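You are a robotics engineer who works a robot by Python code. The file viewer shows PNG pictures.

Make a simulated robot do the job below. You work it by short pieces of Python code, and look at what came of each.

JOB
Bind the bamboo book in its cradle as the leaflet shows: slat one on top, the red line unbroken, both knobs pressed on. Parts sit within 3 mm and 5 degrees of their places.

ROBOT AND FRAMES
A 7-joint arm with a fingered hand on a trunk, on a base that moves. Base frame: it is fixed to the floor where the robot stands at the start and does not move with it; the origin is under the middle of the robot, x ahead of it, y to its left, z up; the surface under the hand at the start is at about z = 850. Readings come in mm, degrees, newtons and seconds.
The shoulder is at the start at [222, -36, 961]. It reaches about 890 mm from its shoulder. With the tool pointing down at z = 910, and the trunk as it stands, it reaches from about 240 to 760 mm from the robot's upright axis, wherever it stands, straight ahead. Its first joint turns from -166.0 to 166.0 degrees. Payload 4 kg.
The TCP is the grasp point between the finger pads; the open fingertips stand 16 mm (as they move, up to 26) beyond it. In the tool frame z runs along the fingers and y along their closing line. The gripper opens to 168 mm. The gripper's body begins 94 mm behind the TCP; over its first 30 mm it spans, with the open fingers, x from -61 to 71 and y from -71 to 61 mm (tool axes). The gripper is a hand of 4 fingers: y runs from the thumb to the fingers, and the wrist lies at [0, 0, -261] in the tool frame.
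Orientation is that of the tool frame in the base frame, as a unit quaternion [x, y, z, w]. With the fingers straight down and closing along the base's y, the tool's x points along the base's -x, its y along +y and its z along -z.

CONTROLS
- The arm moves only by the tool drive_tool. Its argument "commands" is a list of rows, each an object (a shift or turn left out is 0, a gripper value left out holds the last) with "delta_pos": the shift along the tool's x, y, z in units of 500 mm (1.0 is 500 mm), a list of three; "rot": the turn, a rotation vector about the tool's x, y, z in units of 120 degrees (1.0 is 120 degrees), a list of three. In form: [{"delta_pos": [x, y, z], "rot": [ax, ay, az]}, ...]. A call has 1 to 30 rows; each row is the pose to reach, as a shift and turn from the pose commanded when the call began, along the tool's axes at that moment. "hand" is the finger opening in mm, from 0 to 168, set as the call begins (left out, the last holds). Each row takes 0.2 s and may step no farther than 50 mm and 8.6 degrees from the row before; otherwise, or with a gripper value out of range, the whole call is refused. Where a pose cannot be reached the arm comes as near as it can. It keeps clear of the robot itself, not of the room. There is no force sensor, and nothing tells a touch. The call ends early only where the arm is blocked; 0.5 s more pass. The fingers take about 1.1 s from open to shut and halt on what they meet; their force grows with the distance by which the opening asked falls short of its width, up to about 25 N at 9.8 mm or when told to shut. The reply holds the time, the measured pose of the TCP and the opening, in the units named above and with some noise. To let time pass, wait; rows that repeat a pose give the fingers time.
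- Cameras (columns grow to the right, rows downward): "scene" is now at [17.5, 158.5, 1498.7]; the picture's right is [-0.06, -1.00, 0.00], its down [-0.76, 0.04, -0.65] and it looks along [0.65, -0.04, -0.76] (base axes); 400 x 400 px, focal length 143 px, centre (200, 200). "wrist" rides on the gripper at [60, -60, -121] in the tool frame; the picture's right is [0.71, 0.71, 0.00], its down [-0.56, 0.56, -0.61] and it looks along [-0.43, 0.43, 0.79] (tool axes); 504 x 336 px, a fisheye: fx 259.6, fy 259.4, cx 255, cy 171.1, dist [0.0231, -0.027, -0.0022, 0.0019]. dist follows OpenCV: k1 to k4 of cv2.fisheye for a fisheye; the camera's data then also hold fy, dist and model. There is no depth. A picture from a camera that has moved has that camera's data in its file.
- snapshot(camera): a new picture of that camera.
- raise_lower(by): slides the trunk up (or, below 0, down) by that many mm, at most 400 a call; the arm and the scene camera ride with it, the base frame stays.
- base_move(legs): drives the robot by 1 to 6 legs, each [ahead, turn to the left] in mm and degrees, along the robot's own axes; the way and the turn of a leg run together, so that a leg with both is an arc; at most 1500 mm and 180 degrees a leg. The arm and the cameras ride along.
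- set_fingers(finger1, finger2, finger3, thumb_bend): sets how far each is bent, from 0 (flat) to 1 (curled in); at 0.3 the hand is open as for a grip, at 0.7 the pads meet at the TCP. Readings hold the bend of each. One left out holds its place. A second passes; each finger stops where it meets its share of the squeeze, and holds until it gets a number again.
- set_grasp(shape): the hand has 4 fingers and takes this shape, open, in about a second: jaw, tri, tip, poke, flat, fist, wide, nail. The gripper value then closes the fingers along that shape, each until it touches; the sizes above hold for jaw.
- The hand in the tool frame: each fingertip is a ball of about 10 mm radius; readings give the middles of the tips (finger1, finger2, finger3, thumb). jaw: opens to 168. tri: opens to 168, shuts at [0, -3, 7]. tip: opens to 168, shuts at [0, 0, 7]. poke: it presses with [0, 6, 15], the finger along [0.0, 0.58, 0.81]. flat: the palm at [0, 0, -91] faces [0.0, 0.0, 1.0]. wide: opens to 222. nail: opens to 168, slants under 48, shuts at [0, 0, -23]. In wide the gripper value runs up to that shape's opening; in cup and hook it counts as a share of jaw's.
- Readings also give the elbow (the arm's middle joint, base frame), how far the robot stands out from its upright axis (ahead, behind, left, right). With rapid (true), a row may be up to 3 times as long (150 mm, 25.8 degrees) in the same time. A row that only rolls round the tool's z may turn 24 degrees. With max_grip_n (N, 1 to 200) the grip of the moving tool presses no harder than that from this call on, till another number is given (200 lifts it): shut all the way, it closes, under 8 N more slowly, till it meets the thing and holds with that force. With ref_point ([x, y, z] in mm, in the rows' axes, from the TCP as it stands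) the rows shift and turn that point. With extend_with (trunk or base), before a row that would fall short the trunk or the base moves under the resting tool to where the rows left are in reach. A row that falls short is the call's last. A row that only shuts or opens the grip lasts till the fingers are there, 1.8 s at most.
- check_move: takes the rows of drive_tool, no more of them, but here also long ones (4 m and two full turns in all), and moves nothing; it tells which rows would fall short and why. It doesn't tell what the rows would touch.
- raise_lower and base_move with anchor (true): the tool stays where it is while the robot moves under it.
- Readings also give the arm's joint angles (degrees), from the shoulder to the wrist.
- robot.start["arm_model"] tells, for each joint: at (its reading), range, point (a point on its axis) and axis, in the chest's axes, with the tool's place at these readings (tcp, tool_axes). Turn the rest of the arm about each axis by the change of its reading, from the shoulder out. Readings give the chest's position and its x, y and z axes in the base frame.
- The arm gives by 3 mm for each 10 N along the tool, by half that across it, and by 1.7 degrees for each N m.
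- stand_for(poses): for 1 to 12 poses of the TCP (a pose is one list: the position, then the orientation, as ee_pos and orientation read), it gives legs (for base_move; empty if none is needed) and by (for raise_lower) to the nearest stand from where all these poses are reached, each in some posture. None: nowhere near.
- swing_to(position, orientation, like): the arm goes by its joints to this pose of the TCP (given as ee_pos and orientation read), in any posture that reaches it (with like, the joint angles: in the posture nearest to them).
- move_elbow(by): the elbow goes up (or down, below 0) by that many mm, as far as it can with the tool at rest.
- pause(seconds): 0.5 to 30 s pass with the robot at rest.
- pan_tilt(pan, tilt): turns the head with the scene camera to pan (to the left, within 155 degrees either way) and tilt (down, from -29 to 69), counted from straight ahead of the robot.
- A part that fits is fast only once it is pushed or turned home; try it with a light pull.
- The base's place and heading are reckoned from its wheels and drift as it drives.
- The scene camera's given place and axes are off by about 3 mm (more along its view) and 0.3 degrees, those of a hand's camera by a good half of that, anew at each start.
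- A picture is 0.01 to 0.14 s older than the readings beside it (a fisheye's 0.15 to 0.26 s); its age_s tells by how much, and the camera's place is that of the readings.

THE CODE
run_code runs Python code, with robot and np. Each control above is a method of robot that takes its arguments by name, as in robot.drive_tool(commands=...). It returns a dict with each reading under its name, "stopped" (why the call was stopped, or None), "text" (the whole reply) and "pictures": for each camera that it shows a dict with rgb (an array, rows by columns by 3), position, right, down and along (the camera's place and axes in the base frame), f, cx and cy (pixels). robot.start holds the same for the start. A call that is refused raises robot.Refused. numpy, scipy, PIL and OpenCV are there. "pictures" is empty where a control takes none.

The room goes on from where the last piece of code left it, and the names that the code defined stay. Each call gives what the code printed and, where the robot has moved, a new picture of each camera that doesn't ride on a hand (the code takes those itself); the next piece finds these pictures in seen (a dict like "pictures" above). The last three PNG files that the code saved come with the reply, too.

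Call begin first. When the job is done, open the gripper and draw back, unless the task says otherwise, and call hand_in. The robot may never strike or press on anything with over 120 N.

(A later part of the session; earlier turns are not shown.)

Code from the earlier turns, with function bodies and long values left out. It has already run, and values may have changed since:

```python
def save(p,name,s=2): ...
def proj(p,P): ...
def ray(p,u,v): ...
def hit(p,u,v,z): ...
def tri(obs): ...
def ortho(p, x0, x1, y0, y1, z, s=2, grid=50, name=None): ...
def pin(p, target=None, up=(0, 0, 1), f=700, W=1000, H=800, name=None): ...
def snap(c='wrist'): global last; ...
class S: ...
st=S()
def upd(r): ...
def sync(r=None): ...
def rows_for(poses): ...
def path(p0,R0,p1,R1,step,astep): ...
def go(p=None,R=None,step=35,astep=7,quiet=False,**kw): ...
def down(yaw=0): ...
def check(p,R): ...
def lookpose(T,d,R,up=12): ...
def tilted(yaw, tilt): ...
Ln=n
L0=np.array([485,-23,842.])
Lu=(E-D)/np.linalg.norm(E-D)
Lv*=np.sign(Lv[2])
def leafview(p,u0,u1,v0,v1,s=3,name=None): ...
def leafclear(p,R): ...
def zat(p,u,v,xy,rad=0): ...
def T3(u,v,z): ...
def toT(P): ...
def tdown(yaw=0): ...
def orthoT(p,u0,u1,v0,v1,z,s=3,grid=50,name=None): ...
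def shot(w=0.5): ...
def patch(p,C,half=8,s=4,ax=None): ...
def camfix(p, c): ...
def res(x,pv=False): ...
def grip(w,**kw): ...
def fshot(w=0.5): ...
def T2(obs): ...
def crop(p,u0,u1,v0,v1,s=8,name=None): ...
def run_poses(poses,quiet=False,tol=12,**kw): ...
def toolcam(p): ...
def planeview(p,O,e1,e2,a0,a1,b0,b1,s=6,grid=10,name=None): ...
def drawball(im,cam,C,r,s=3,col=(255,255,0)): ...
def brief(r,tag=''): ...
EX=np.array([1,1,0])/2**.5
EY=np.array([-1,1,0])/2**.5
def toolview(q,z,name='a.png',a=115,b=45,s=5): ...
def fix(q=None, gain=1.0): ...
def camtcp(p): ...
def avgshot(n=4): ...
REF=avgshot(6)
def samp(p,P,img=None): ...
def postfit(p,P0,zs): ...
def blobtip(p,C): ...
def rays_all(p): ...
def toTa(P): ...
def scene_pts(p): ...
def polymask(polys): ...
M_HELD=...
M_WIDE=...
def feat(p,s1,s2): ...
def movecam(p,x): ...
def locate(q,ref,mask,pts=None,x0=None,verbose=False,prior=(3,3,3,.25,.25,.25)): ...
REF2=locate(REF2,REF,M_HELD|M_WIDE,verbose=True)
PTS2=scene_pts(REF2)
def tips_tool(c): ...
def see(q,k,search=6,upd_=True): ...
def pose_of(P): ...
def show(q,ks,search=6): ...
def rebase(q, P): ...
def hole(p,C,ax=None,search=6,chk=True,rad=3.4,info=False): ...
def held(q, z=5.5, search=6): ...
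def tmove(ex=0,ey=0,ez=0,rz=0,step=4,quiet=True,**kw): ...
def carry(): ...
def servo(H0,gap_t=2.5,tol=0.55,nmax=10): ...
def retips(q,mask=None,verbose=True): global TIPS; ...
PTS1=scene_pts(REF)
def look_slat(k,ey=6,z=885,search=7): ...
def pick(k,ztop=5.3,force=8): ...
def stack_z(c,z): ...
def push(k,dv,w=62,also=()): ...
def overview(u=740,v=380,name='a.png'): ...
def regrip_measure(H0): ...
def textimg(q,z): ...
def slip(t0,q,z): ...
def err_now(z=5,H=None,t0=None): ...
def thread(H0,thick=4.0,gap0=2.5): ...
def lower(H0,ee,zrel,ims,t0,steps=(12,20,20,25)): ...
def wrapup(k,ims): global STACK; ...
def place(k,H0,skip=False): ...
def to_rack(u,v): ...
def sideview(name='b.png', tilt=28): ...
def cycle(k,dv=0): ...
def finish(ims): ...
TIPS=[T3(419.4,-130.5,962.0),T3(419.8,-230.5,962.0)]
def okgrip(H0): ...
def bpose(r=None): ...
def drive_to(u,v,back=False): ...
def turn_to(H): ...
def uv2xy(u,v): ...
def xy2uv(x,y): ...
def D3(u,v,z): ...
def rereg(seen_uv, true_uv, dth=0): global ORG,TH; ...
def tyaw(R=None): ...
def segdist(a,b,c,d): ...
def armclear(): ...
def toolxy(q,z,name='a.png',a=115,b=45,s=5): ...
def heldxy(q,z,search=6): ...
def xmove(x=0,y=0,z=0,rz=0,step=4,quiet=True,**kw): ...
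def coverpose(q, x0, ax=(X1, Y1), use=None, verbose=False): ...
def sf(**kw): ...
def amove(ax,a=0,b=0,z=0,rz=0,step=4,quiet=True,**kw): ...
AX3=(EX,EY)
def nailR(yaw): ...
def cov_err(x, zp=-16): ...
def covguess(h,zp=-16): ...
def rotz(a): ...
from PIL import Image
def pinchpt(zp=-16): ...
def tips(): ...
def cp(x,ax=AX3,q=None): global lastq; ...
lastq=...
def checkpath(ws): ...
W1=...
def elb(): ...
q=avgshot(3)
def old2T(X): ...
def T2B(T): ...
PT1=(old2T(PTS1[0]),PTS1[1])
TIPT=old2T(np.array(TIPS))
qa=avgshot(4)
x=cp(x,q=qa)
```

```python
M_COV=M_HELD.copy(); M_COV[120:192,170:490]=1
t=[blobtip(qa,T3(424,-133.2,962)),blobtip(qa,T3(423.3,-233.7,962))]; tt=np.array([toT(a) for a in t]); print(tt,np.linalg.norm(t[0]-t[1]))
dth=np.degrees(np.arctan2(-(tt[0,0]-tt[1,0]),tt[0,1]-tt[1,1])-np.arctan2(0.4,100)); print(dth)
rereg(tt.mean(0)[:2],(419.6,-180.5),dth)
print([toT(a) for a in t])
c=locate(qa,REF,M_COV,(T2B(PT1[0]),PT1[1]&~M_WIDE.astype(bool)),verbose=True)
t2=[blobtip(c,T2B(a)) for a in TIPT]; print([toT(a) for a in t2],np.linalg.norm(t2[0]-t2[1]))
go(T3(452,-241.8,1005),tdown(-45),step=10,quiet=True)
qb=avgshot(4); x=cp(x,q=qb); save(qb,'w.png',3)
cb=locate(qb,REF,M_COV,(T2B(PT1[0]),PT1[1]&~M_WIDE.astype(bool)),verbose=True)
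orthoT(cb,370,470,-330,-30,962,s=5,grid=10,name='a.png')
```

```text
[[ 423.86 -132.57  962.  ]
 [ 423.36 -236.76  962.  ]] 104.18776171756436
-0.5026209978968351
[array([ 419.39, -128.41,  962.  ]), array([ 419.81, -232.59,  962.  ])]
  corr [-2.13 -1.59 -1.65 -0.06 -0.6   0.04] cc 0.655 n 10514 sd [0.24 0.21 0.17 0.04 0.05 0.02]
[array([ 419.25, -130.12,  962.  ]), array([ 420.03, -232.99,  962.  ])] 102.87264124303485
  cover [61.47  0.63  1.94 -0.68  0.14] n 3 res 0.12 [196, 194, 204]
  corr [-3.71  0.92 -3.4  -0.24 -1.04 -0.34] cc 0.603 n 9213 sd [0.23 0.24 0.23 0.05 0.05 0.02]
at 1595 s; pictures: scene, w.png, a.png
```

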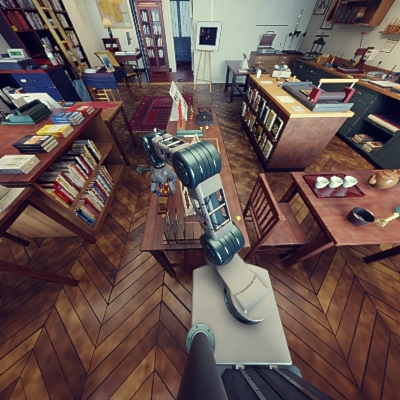

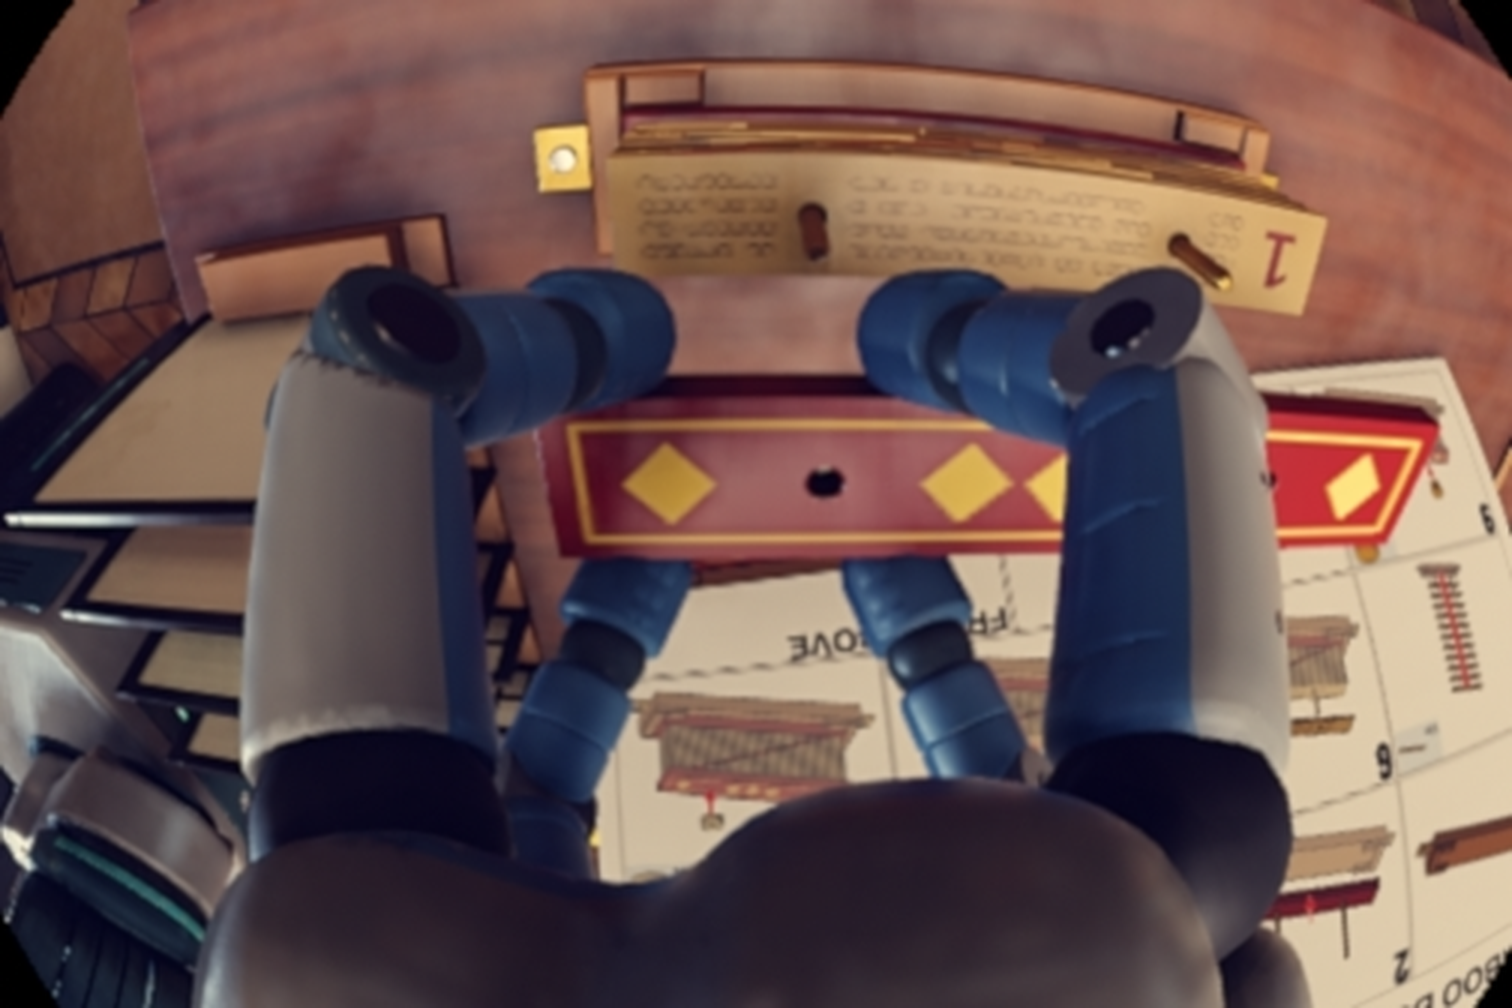

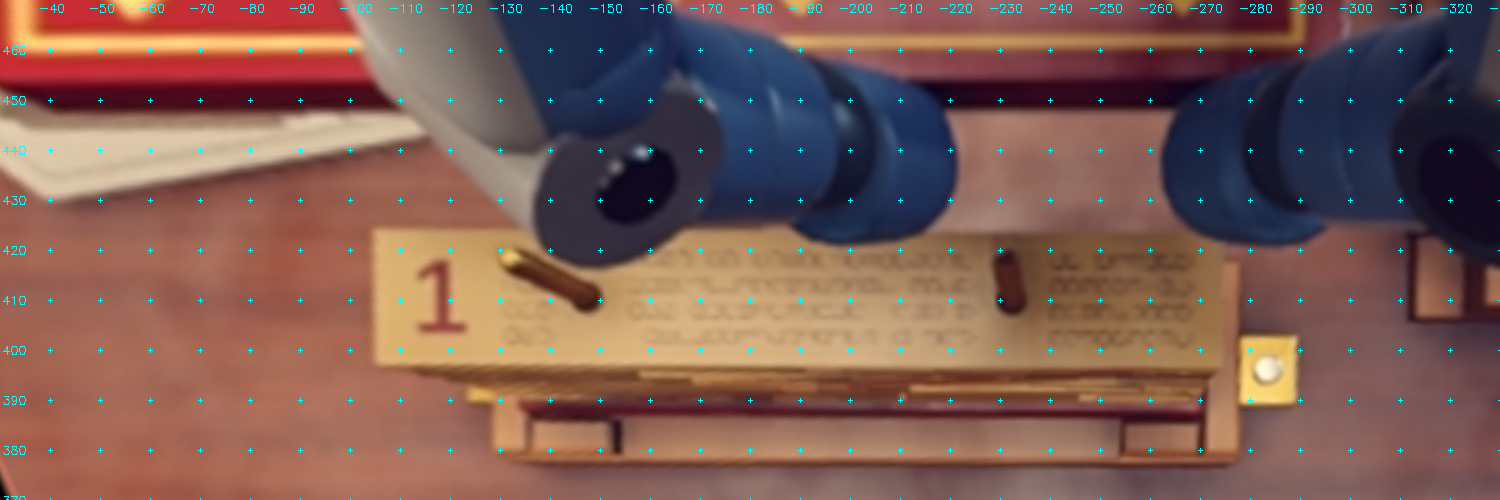

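```python
def toTv(X):
    uv=xy2uv(X[...,0],X[...,1]); return np.stack([uv[0],uv[1],X[...,2]],-1)
L0T=old2T(L0); LnT=old2T(Ln); LuT=old2T(Lu); LvT=old2T(Lv)
def scene_pts2(p,ztop=935.3,hw=16.0,hl=100):
    d=rays_all(p); c=p['position']; cT=toT(c); dT=toTv(c+d)-cT
    def at(z): return cT+dT*((z-cT[2])/np.minimum(dT[...,2],-1e-3))[...,None]
    X=at(849.); ok=(X[...,0]>318)&(X[...,0]<600)&(X[...,1]>-350)&(X[...,1]<190)
    Xc=at(868.); inC=(Xc[...,0]>385)&(Xc[...,0]<453)&(Xc[...,1]>-301)&(Xc[...,1]<-61); X[inC]=Xc[inC]
    s=((L0T-cT)@LnT)/(dT@LnT); Xl=cT+dT*s[...,None]; lu=(Xl-L0T)@LuT; lv=(Xl-L0T)@LvT
    inL=(s>0)&(lu>0)&(lu<435)&(Xl[...,2]>849)&(lv<300); X[inL]=Xl[inL]; ok|=inL
    for z in np.arange(862,ztop,3):
        Xs=at(z); ok&=~((np.abs(Xs[...,0]-419.6)<hw+4)&(np.abs(Xs[...,1]+180.5)<hl+5))
    Xs=at(ztop); inS=(np.abs(Xs[...,0]-419.6)<hw+1.5)&(np.abs(Xs[...,1]+180.5)<hl+1.5); X[inS]=Xs[inS]; ok|=inS
    for z in np.arange(ztop+3,965,2):
        Xs=at(z)
        for T in TIPT: ok&=~(np.hypot(Xs[...,0]-T[0],Xs[...,1]-T[1])<4.5)
    return T2B(X),ok
Pa=scene_pts2(qa); cb=locate(qb,qa,M_COV,(Pa[0],Pa[1]&~M_COV.astype(bool)),verbose=True)
rows=[]
for c in (qa,cb):
    rows.append(np.hstack([orthoT(c,405,435,v-15,v+15,z,s=12,grid=5) for z in (935.3,962) for v in (-130,-230)]))
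Image.fromarray(np.vstack(rows)).save('a.png')
orthoT(qa,390,450,-295,-65,935.3,s=6,grid=10,name='b.png')
```

```text
corr [ 0.15  1.03  0.25 -0.06 -0.02 -0.07] cc 0.84 n 12276 sd [0.08 0.12 0.11 0.03 0.02 0.01]
at 1595 s; pictures: a.png, b.png
```

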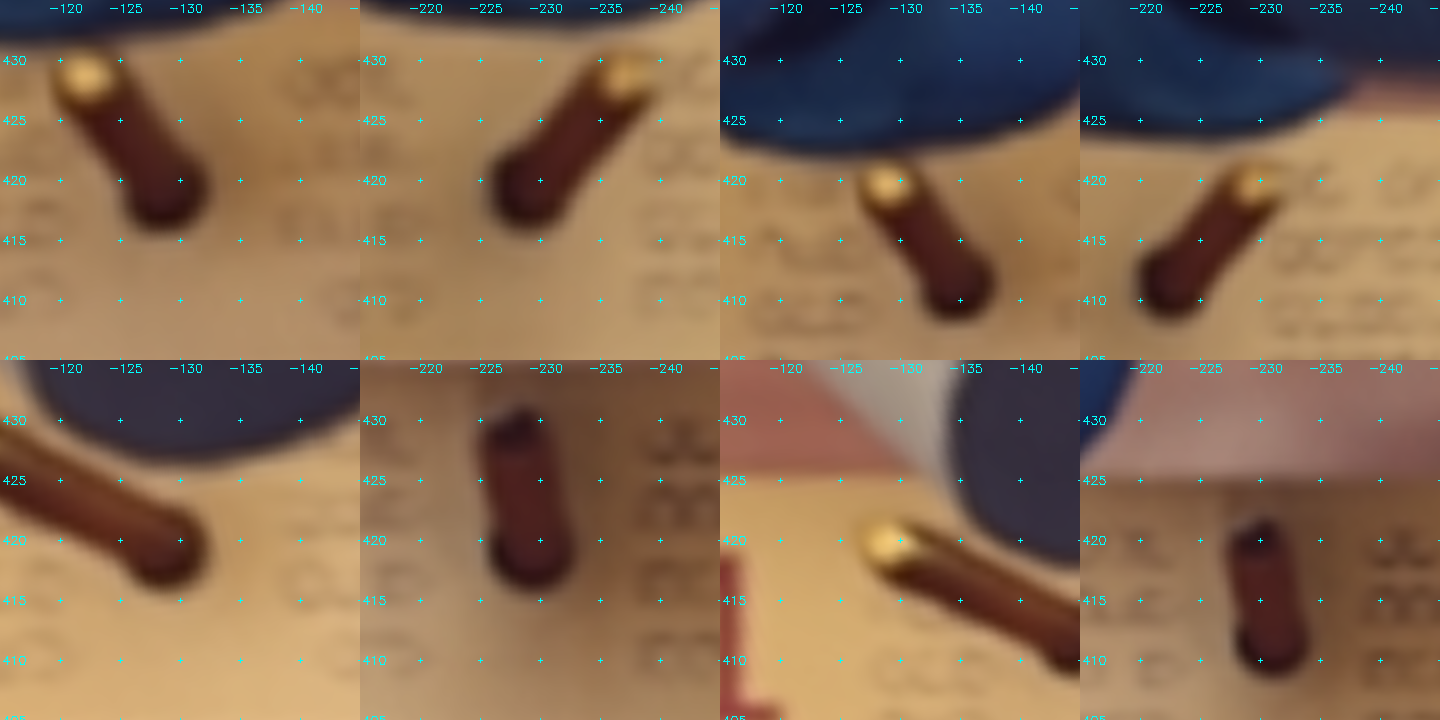

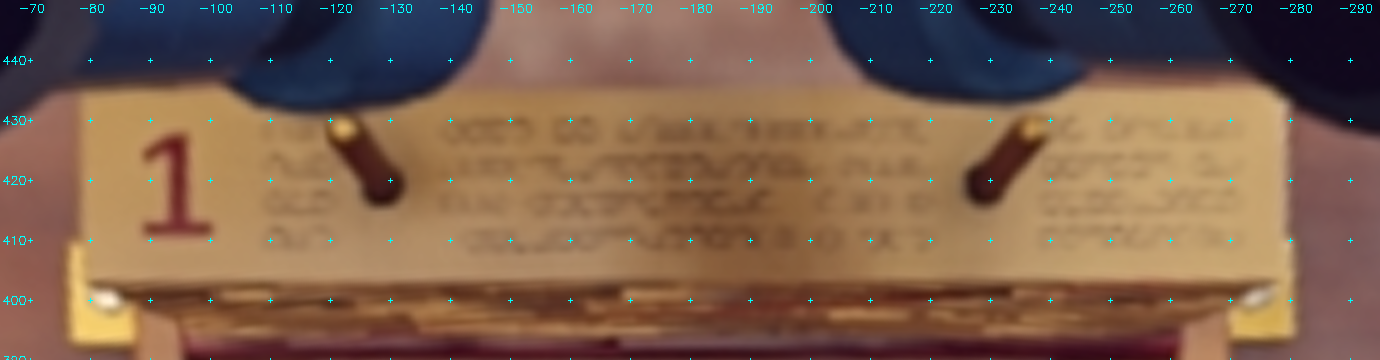

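```python
TIPB=np.array([T3(419.35,-129.25,963),T3(419.35,-229.35,963)])
Pb=scene_pts2(cb); MB=M_COV.astype(bool)
def cov_now(verbose=True):
    global x,lastq,lastc
    q=fshot(); lastq=q
    r=coverpose(q,x,ax=AX3)
    if r is not None: x=r[0]; cov_now.H=r[1]
    else: print('   (cover not measured)')
    H=cov_now.H+[0,0,9.0]
    c=locate(q,cb,M_COV,(Pb[0],Pb[1]&~MB)); lastc=c
    T=c['R'].inv().apply(TIPB-camtcp(c)); up=c['R'].inv().apply([0,0,1])
    Tp=T+np.outer((H[:,2]-T[:,2])/up[2],up); E=Tp-H; E=np.stack([E@EX,E@EY],1); gap=T[:,2]-H[:,2]
    rz=np.degrees((E[0,1]-E[1,1])/100)
    if verbose: print('cc %.2f'%c['cc'],'corr',np.round(c['x'],1),'E far',E[0],'near',E[1],'gap',gap,'x',x)
    return E,gap,rz,c
def cov_corr(E,rz,dz=0,g=0.9,step=4):
    # shift so that the near hole is right, turn about it for the far one
    a=np.radians(rz*g)
    tmove(E[:,0].mean()*g,E[1,1]*g-11.5*a,dz,rz*g if abs(rz)>0.1 else 0,step=step)
go(T3(419.4,-240.7,990),tdown(-45),step=8,quiet=True)
E,gap,rz,c=cov_now()
for i in range(6):
    cov_corr(E,rz,dz=min(8,gap.min()-3) if abs(gap.min()-3)>0.8 else 0); E,gap,rz,c=cov_now()
    if np.abs(E).max()<0.5 and abs(gap.min()-3)<1.2: break
save(lastq,'w.png',3)
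```

```text
cc 0.83 corr [ 2.  -0.3  0.9  0.1  0.4  0.3] E far [ 0.03 -0.46] near [-0.07 -1.12] gap [15.76 16.59] x [61.45  0.58  1.7  -0.59  0.2 ]
cc 0.80 corr [ 1.8 -0.2  0.2 -0.   0.3  0.3] E far [0.36 0.96] near [0.25 0.86] gap [6.22 7.58] x [61.5   0.67  1.96 -0.67  0.13]
cc 0.79 corr [ 1.6 -0.2 -0.3  0.1  0.3  0.3] E far [-0.94 -0.46] near [-1.04 -0.54] gap [4.49 5.32] x [61.47  0.71  1.77 -0.48  0.14]
cc 0.81 corr [ 2.6 -0.9  0.1  0.1  0.4  0.4] E far [0.14 0.18] near [ 0.04 -0.07] gap [2.47 3.59] x [61.45  0.6   1.88 -0.58  0.14]
at 1601 s; pictures: scene, w.png
```

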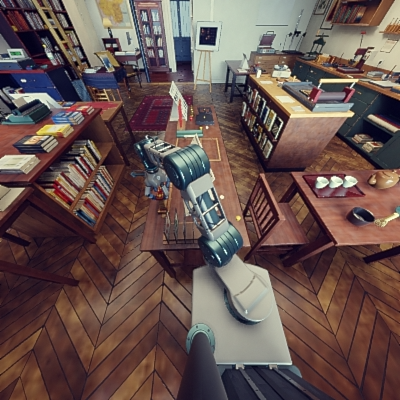

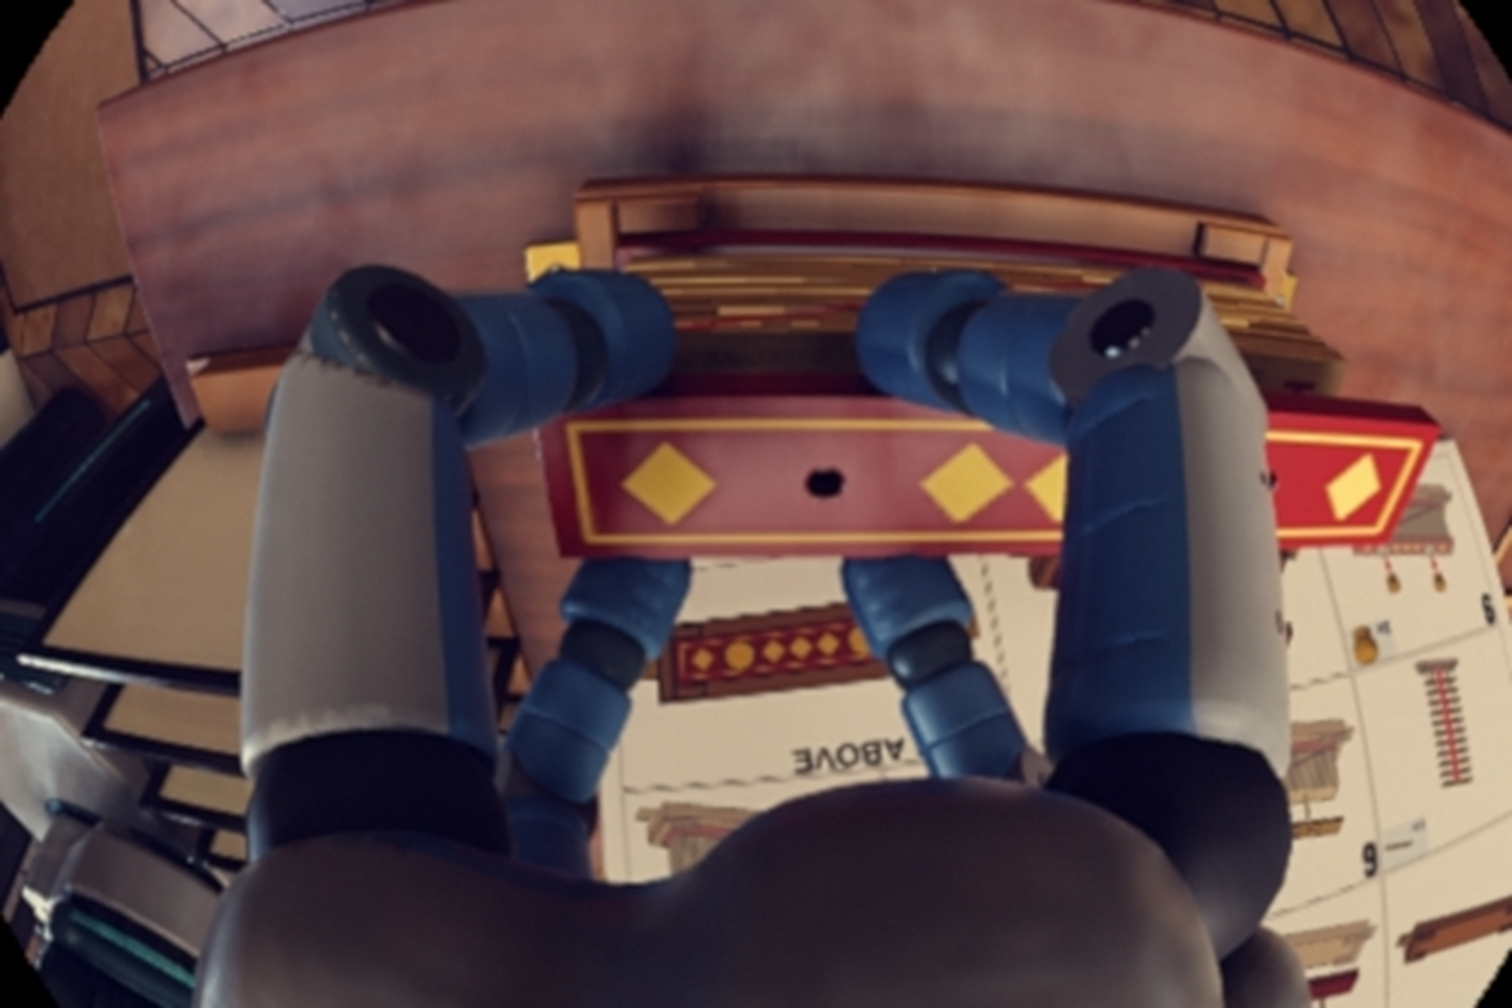

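```python
x_ref=x.copy(); g_prev=gap.copy()
for i in range(6):
    cov_corr(np.clip(E,-1,1),np.clip(rz,-0.4,0.4),dz=2.6,g=0.7,step=1.5); E,gap,rz,c=cov_now()
    if abs(x[3]-x_ref[3])>0.9 or abs(x[2]-x_ref[2])>1.2: print('cover pushed'); break
save(lastq,'w.png',3)
```

```text
cc 0.80 corr [ 1.7  0.2 -0.2  0.   0.1  0.3] E far [0.14 0.32] near [0.04 0.14] gap [-0.48  0.14] x [61.45  0.6   1.5  -0.33  0.09]
cc 0.79 corr [ 1.6  0.1 -0.9 -0.   0.2  0.3] E far [ 0.03 -0.42] near [-0.07 -0.56] gap [-3.01 -2.2 ] x [61.45  0.59  1.57 -0.37  0.11]
cc 0.79 corr [ 1.  -0.6  0.3 -0.   0.1  0.3] E far [-0.84 -0.59] near [-0.94 -0.72] gap [-4.27 -4.02] x [61.31  0.62  1.2  -0.09  0.16]
cc 0.80 corr [ 2.7 -1.7 -0.9  0.1  0.2  0.3] E far [-0.1  -0.23] near [-0.2  -0.33] gap [-7.92 -7.4 ] x [61.47  0.73  1.45 -0.34  0.14]
cc 0.81 corr [ 2.5  1.1 -0.3 -0.1  0.1  0.3] E far [ 0.95 -0.26] near [ 0.85 -0.28] gap [-11.11 -10.07] x [61.5   0.69  1.73 -0.47  0.17]
cc 0.80 corr [ 1.  -0.3 -1.4  0.1  0.2  0.3] E far [-0.51  0.08] near [-0.61 -0.1 ] gap [-13.2  -12.63] x [61.45  0.72  1.54 -0.32  0.11]
at 1609 s; pictures: scene, w.png
```

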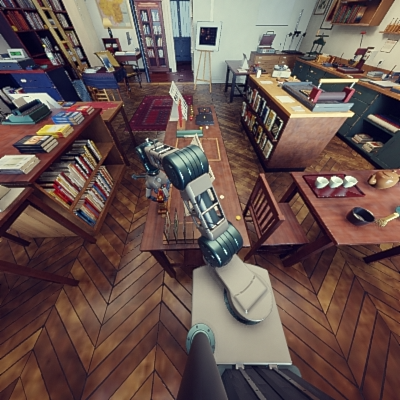

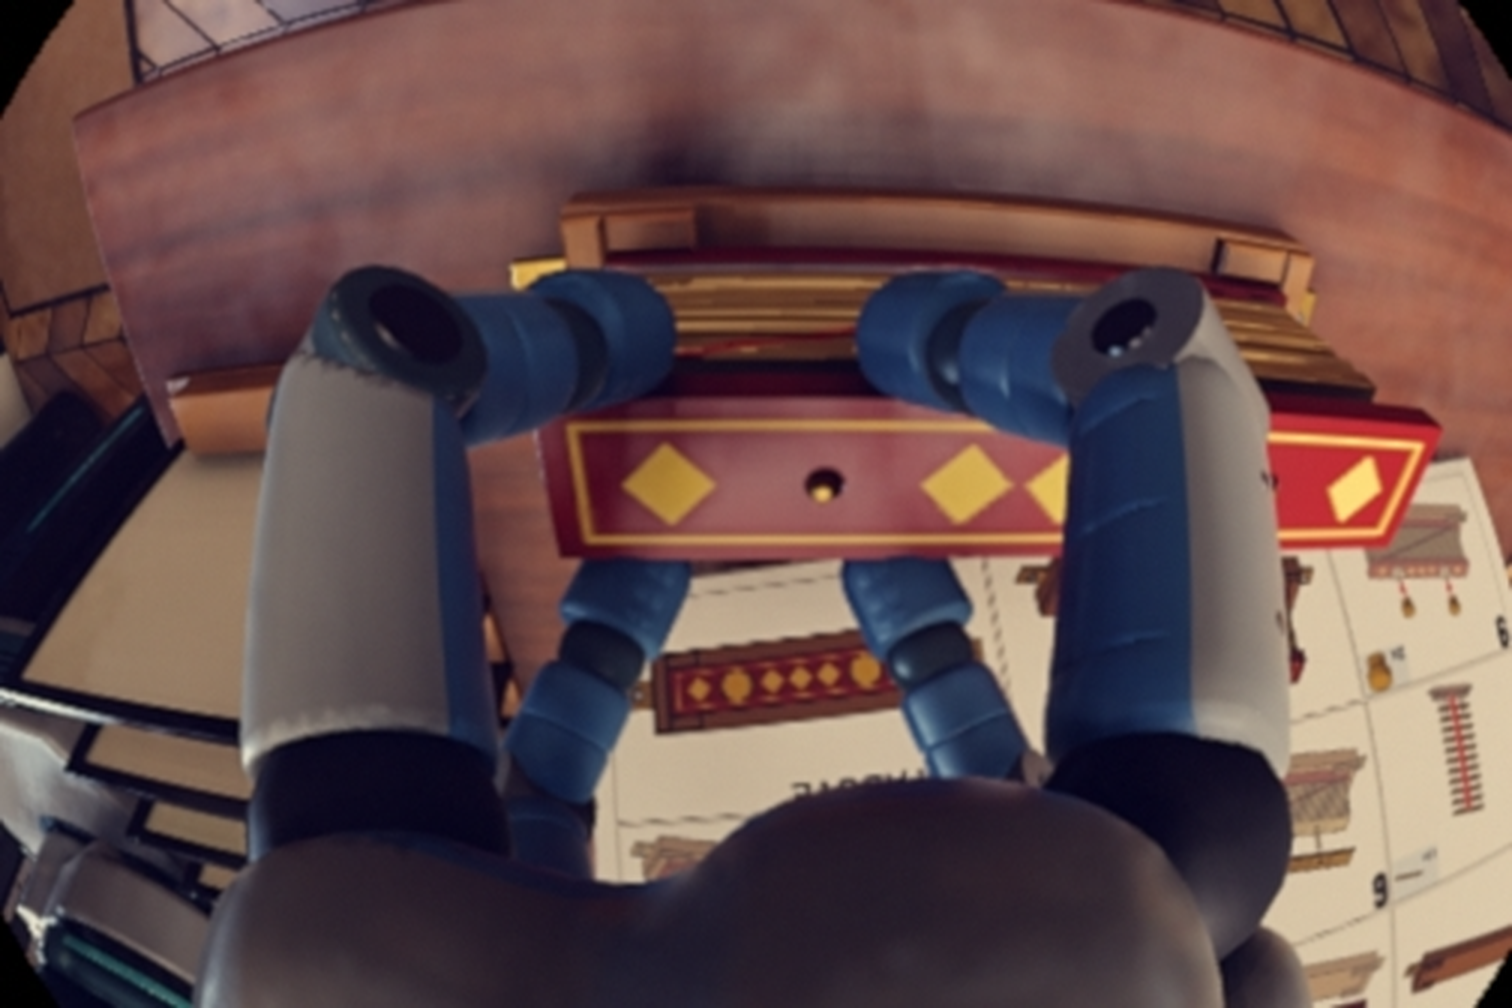

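```python
for i in range(7):
    d=min(3.2,gap.mean()+26.3)
    if d<0.6: break
    cov_corr(np.clip(E,-1,1),np.clip(rz,-0.4,0.4),dz=d,g=0.6,step=1.5); E,gap,rz,c=cov_now()
    if abs(x[3]-x_ref[3])>0.9 or abs(x[2]-x_ref[2])>1.2: print('cover pushed'); break
print(gap)
if gap.mean()<-24.5:
    grip(72,max_grip_n=10); upd(robot.pause(seconds=0.8)); tips()
    go(st.p+[0,0,45],step=10,quiet=True)
    grip(110); go(T3(440,-179.3,1015),tdown(-45),step=10,quiet=True)
    q=avgshot(3); save(q,'w.png',3)
```

```text
cc 0.80 corr [ 2.7  0.3 -1.8 -0.   0.1  0.4] E far [-0.7   0.74] near [-0.81  0.55] gap [-17.6  -16.33] x [61.47  0.79  1.81 -0.63  0.2 ]
cc 0.77 corr [ 1.9  0.5 -1.3  0.1  0.2  0.4] E far [0.36 0.32] near [0.26 0.1 ] gap [-21.09 -20.34] x [61.49  0.85  1.71 -0.43  0.15]
cc 0.74 corr [ 2.6 -0.1 -1.4  0.2  0.2  0.4] E far [ 0.03 -0.04] near [-0.07 -0.19] gap [-23.57 -22.95] x [61.47  0.83  1.61 -0.41  0.19]
cc 0.71 corr [ 2.2  1.3 -0.8  0.1  0.2  0.3] E far [-1.05 -1.05] near [-1.15 -1.13] gap [-26.99 -26.34] x [61.48  0.85  1.63 -0.34  0.17]
[-26.99 -26.34]
  w 71.9 bend [0.53, 0.53, 0.53, 0.53] [[45.2, 0.3, 7.4], [-0.8, 45.4, 7.6], [-46.6, 0.3, 6.3], [-0.4, -45.0, 6.6]] dz meas-cmd -1.0
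at 1622 s; pictures: scene, w.png
```

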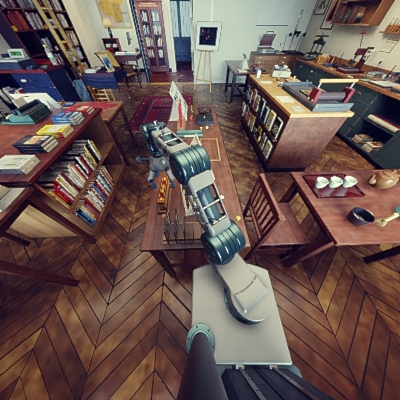

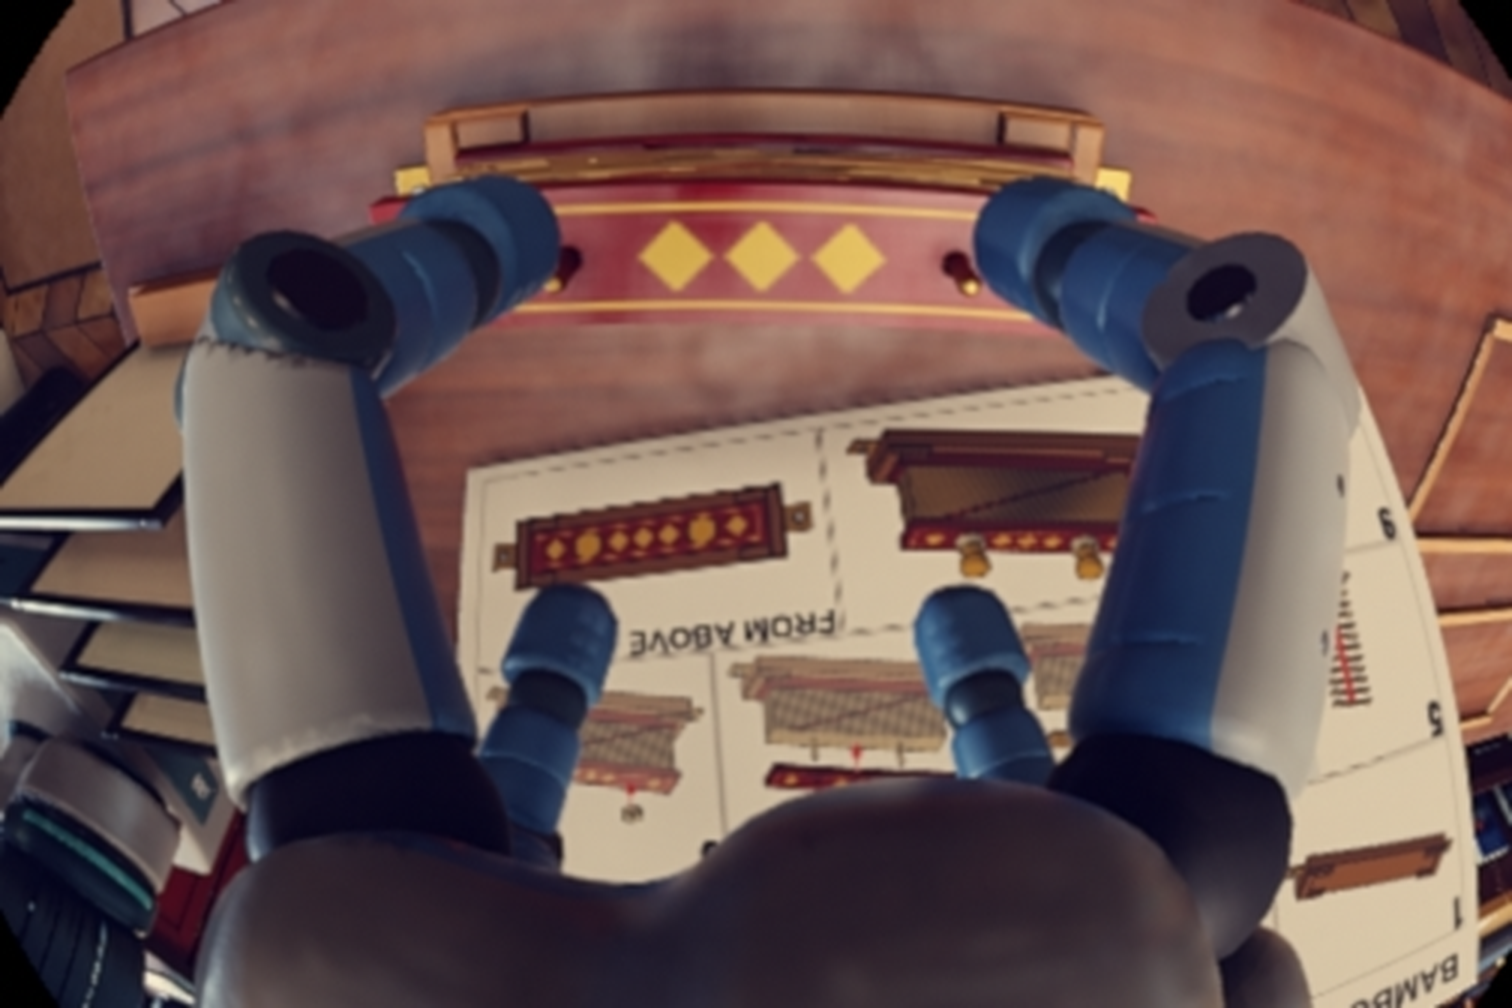

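```python
upd(robot.set_grasp(shape='wide')); go(T3(425,-179.3,985),tdown(-45),step=8,quiet=True)
qc=avgshot(4); fix(qc); save(qc,'w.png',3)
r=coverpose(qc,[0,-5.6,40,0,0],ax=AX3,verbose=True)
Hw=[camtcp(qc)+qc['R'].apply(h) for h in r[1]]; print([toT(h) for h in Hw])
zc=np.mean(Hw,0)[2]
Image.fromarray(np.hstack([orthoT(qc,405,435,v-15,v+15,z,s=12,grid=5) for z in (zc,963) for v in (-130,-230)])).save('a.png')
```

```text
cover [-0.01 -4.02 39.59 -0.04  0.94] n 5 res 0.07 [194, 186, 183, 183, 196]
[array([ 419.59, -131.11,  945.37]), array([ 418.69, -231.11,  945.45])]
at 1625 s; pictures: scene, w.png, a.png
```

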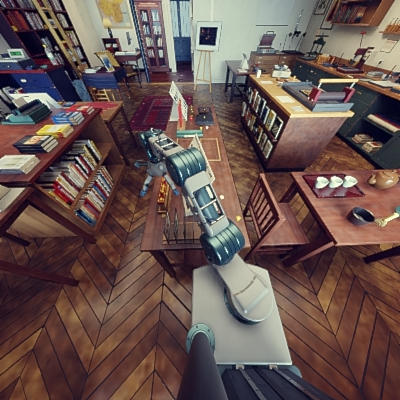

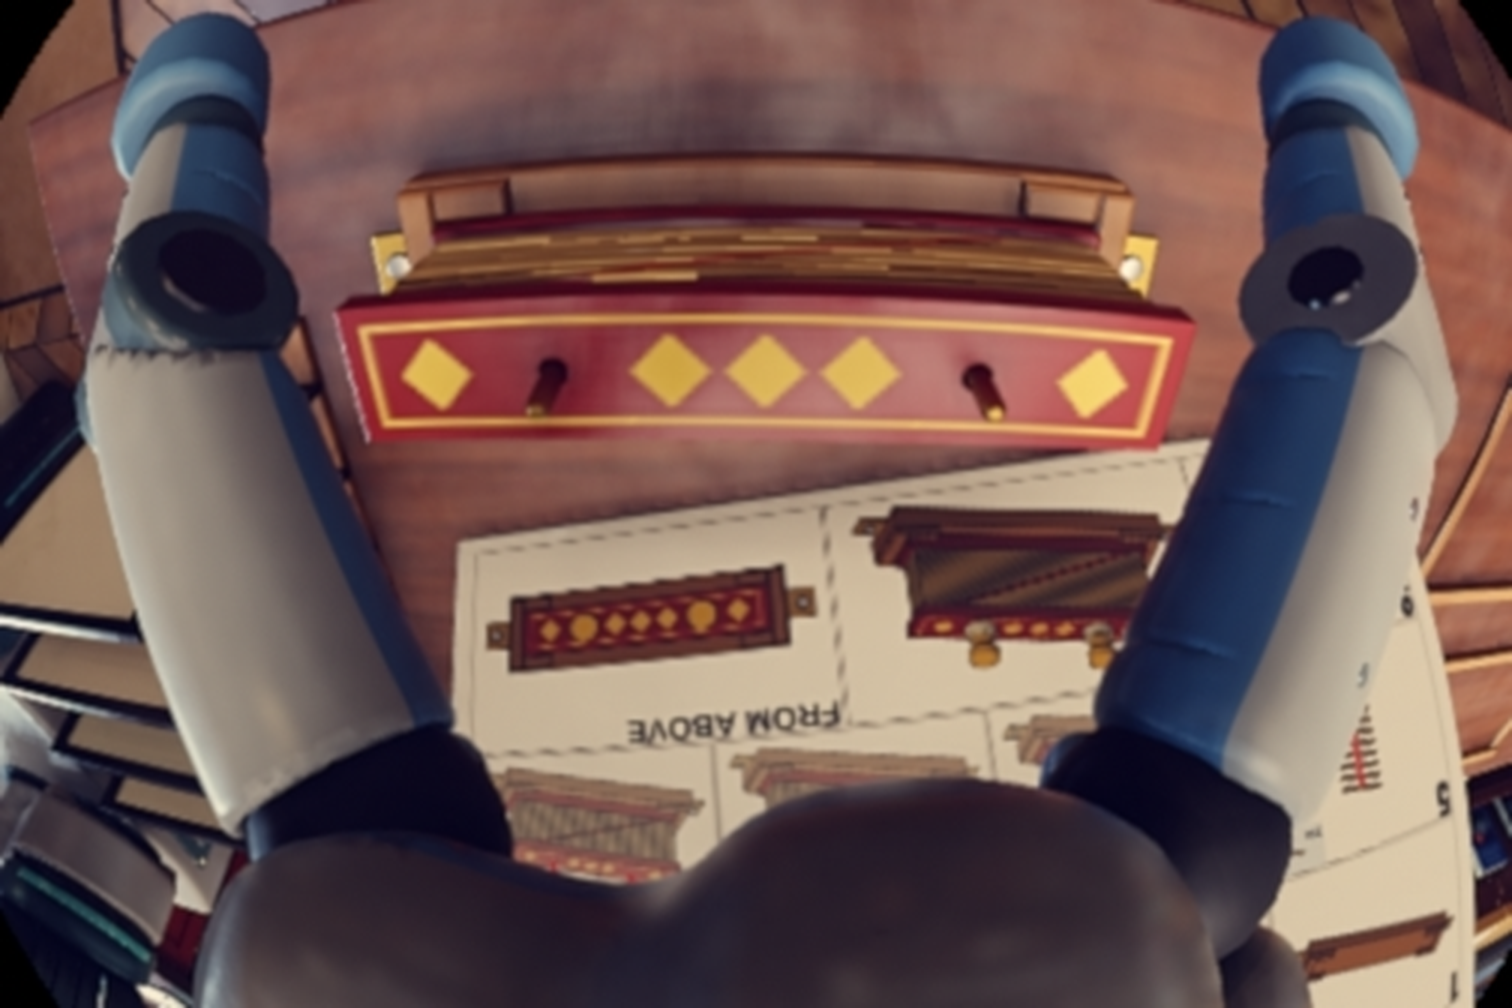

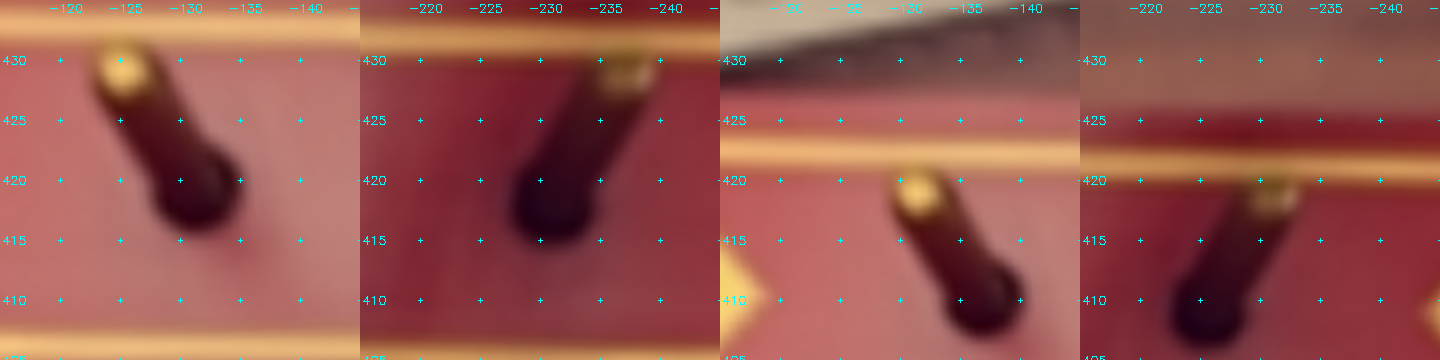

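```python
TIPC=np.array([T3(419.4,-131.1,962),T3(419.1,-231.1,962)]); HOLEC=np.array(Hw)
upd(robot.set_grasp(shape='jaw')); grip(70,max_grip_n=20)
def over_to_back(yaw=45,end=(815,-200,990)):
    for p,R in [(T3(430,-240,1060),tdown(-45)),(T3(450,-300,1170),tdown(-45)),(T3(650,-330,1175),tdown(-45)),(T3(830,-290,1170),tdown(-20)),(T3(*end),tdown(yaw))]:
        go(p,R,step=28,astep=6,quiet=True)
over_to_back()
q=avgshot(3); fix(q); print(toT(st.p),armclear(),elb()); save(q,'w.png',3)
orthoT(q,680,900,-390,-100,858,s=4,grid=20,name='a.png')
```

```text
[ 816.59 -197.16  990.62] 135.0844733828116 [ 819. -467. 1354.]
at 1637 s; pictures: scene, w.png, a.png
```

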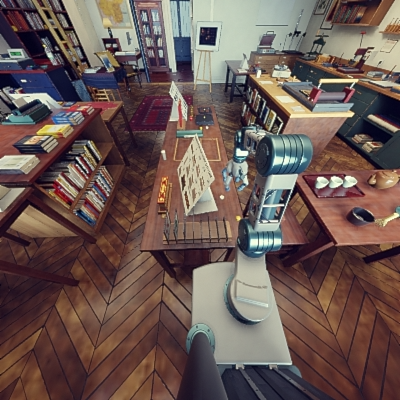

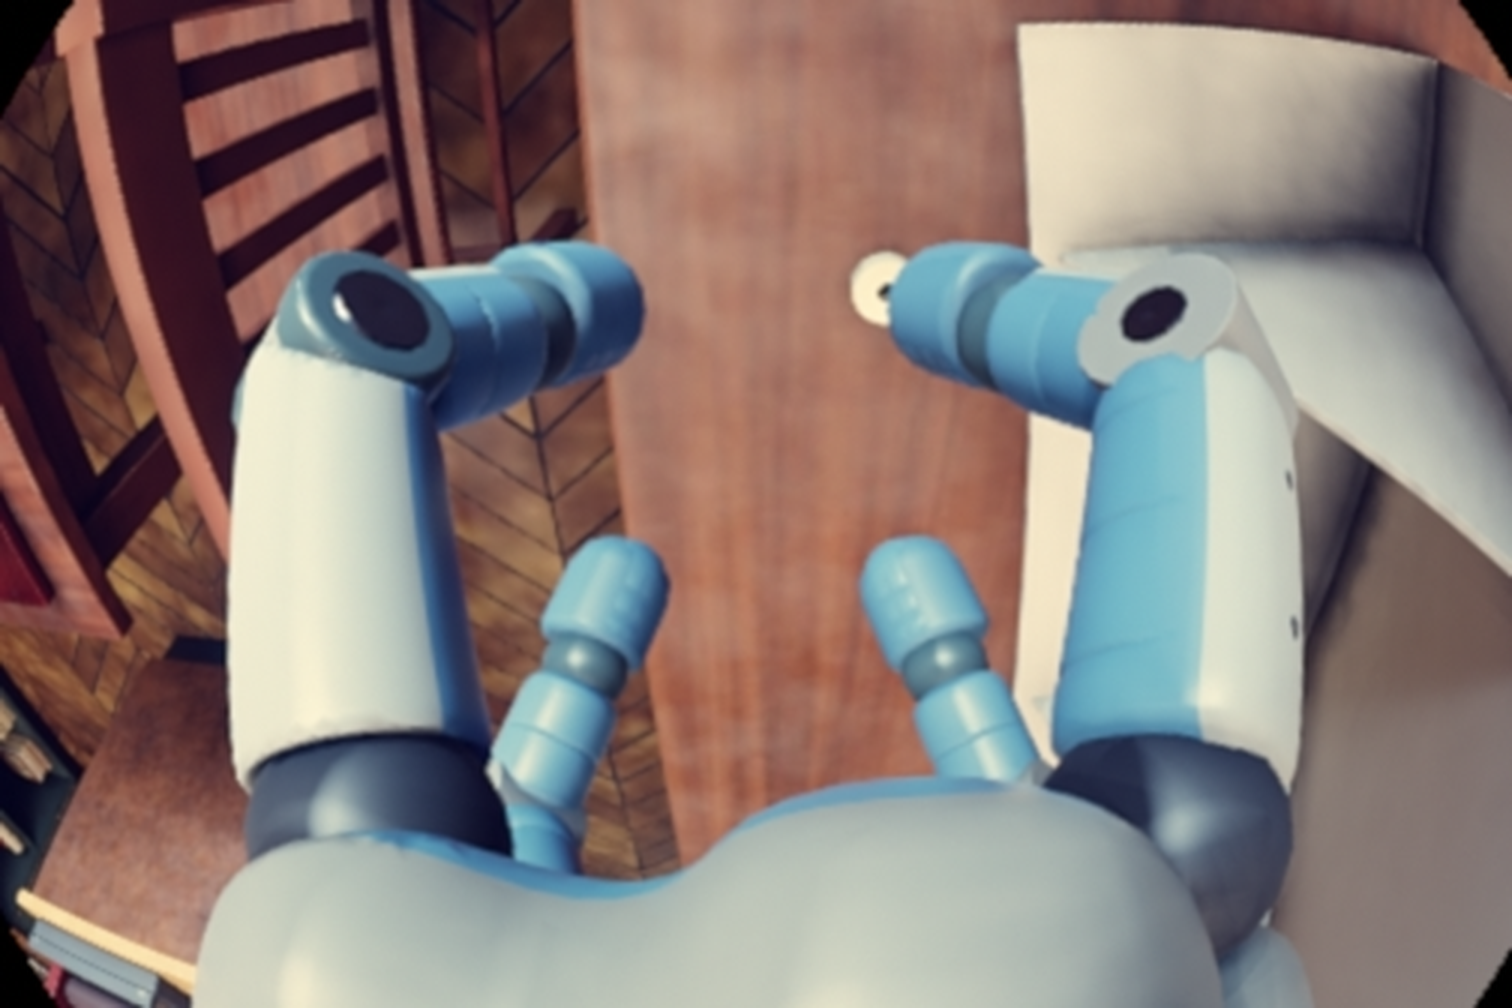

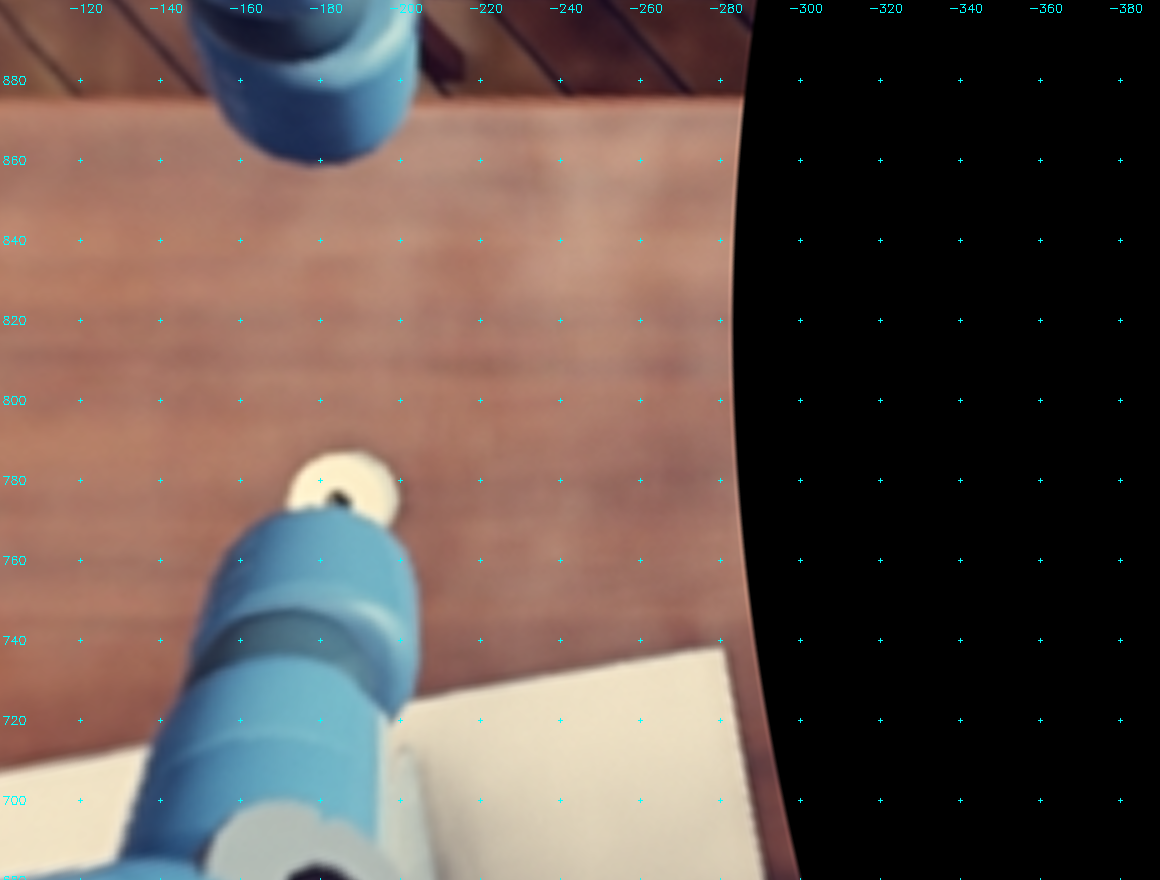

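```python
n=D3(-0.17,0.985,0); P0=T3(714,-201,850)
for px in [(1062,248),(1300,402),(1400,480),(1510,572),(1250,300)]:
    d=ray(q,px[0]/3-.33,px[1]/3-.33); d=d if not isinstance(d,tuple) else d[1]
    s=((P0-q['position'])@n)/(d@n); print(px,toT(q['position']+s*d))
```

```text
(1062, 248) [ 709.18 -201.83  848.76]
(1300, 402) [ 682.3  -206.47  965.07]
(1400, 480) [ 674.   -207.9  1000.11]
(1510, 572) [ 663.7  -209.68 1034.07]
(1250, 300) [ 662.94 -209.81  904.83]
at 1637 s; pictures: none, as the robot has not moved
```

```python
grip(50); go(T3(774.5,-184.5,930),tdown(45),step=10,quiet=True); qw1=avgshot(2)
go(T3(774.5,-184.5,882),tdown(45),step=8,quiet=True); qw2=avgshot(3); tips(); print(armclear())
save(qw2,'w.png',3)
Image.fromarray(np.hstack([toolview(qw1,72,None,a=25,b=25,s=14),toolview(qw2,24,None,a=25,b=25,s=14)])).save('a.png')
```

```text
w 50.1 bend [0.58, 0.58, 0.58, 0.58] [[33.4, -0.8, 7.7], [0.5, 34.1, 6.8], [-33.9, -0.9, 6.9], [-0.5, -35.0, 7.5]] dz meas-cmd -0.3
94.30916666775356
at 1643 s; pictures: scene, w.png, a.png
```

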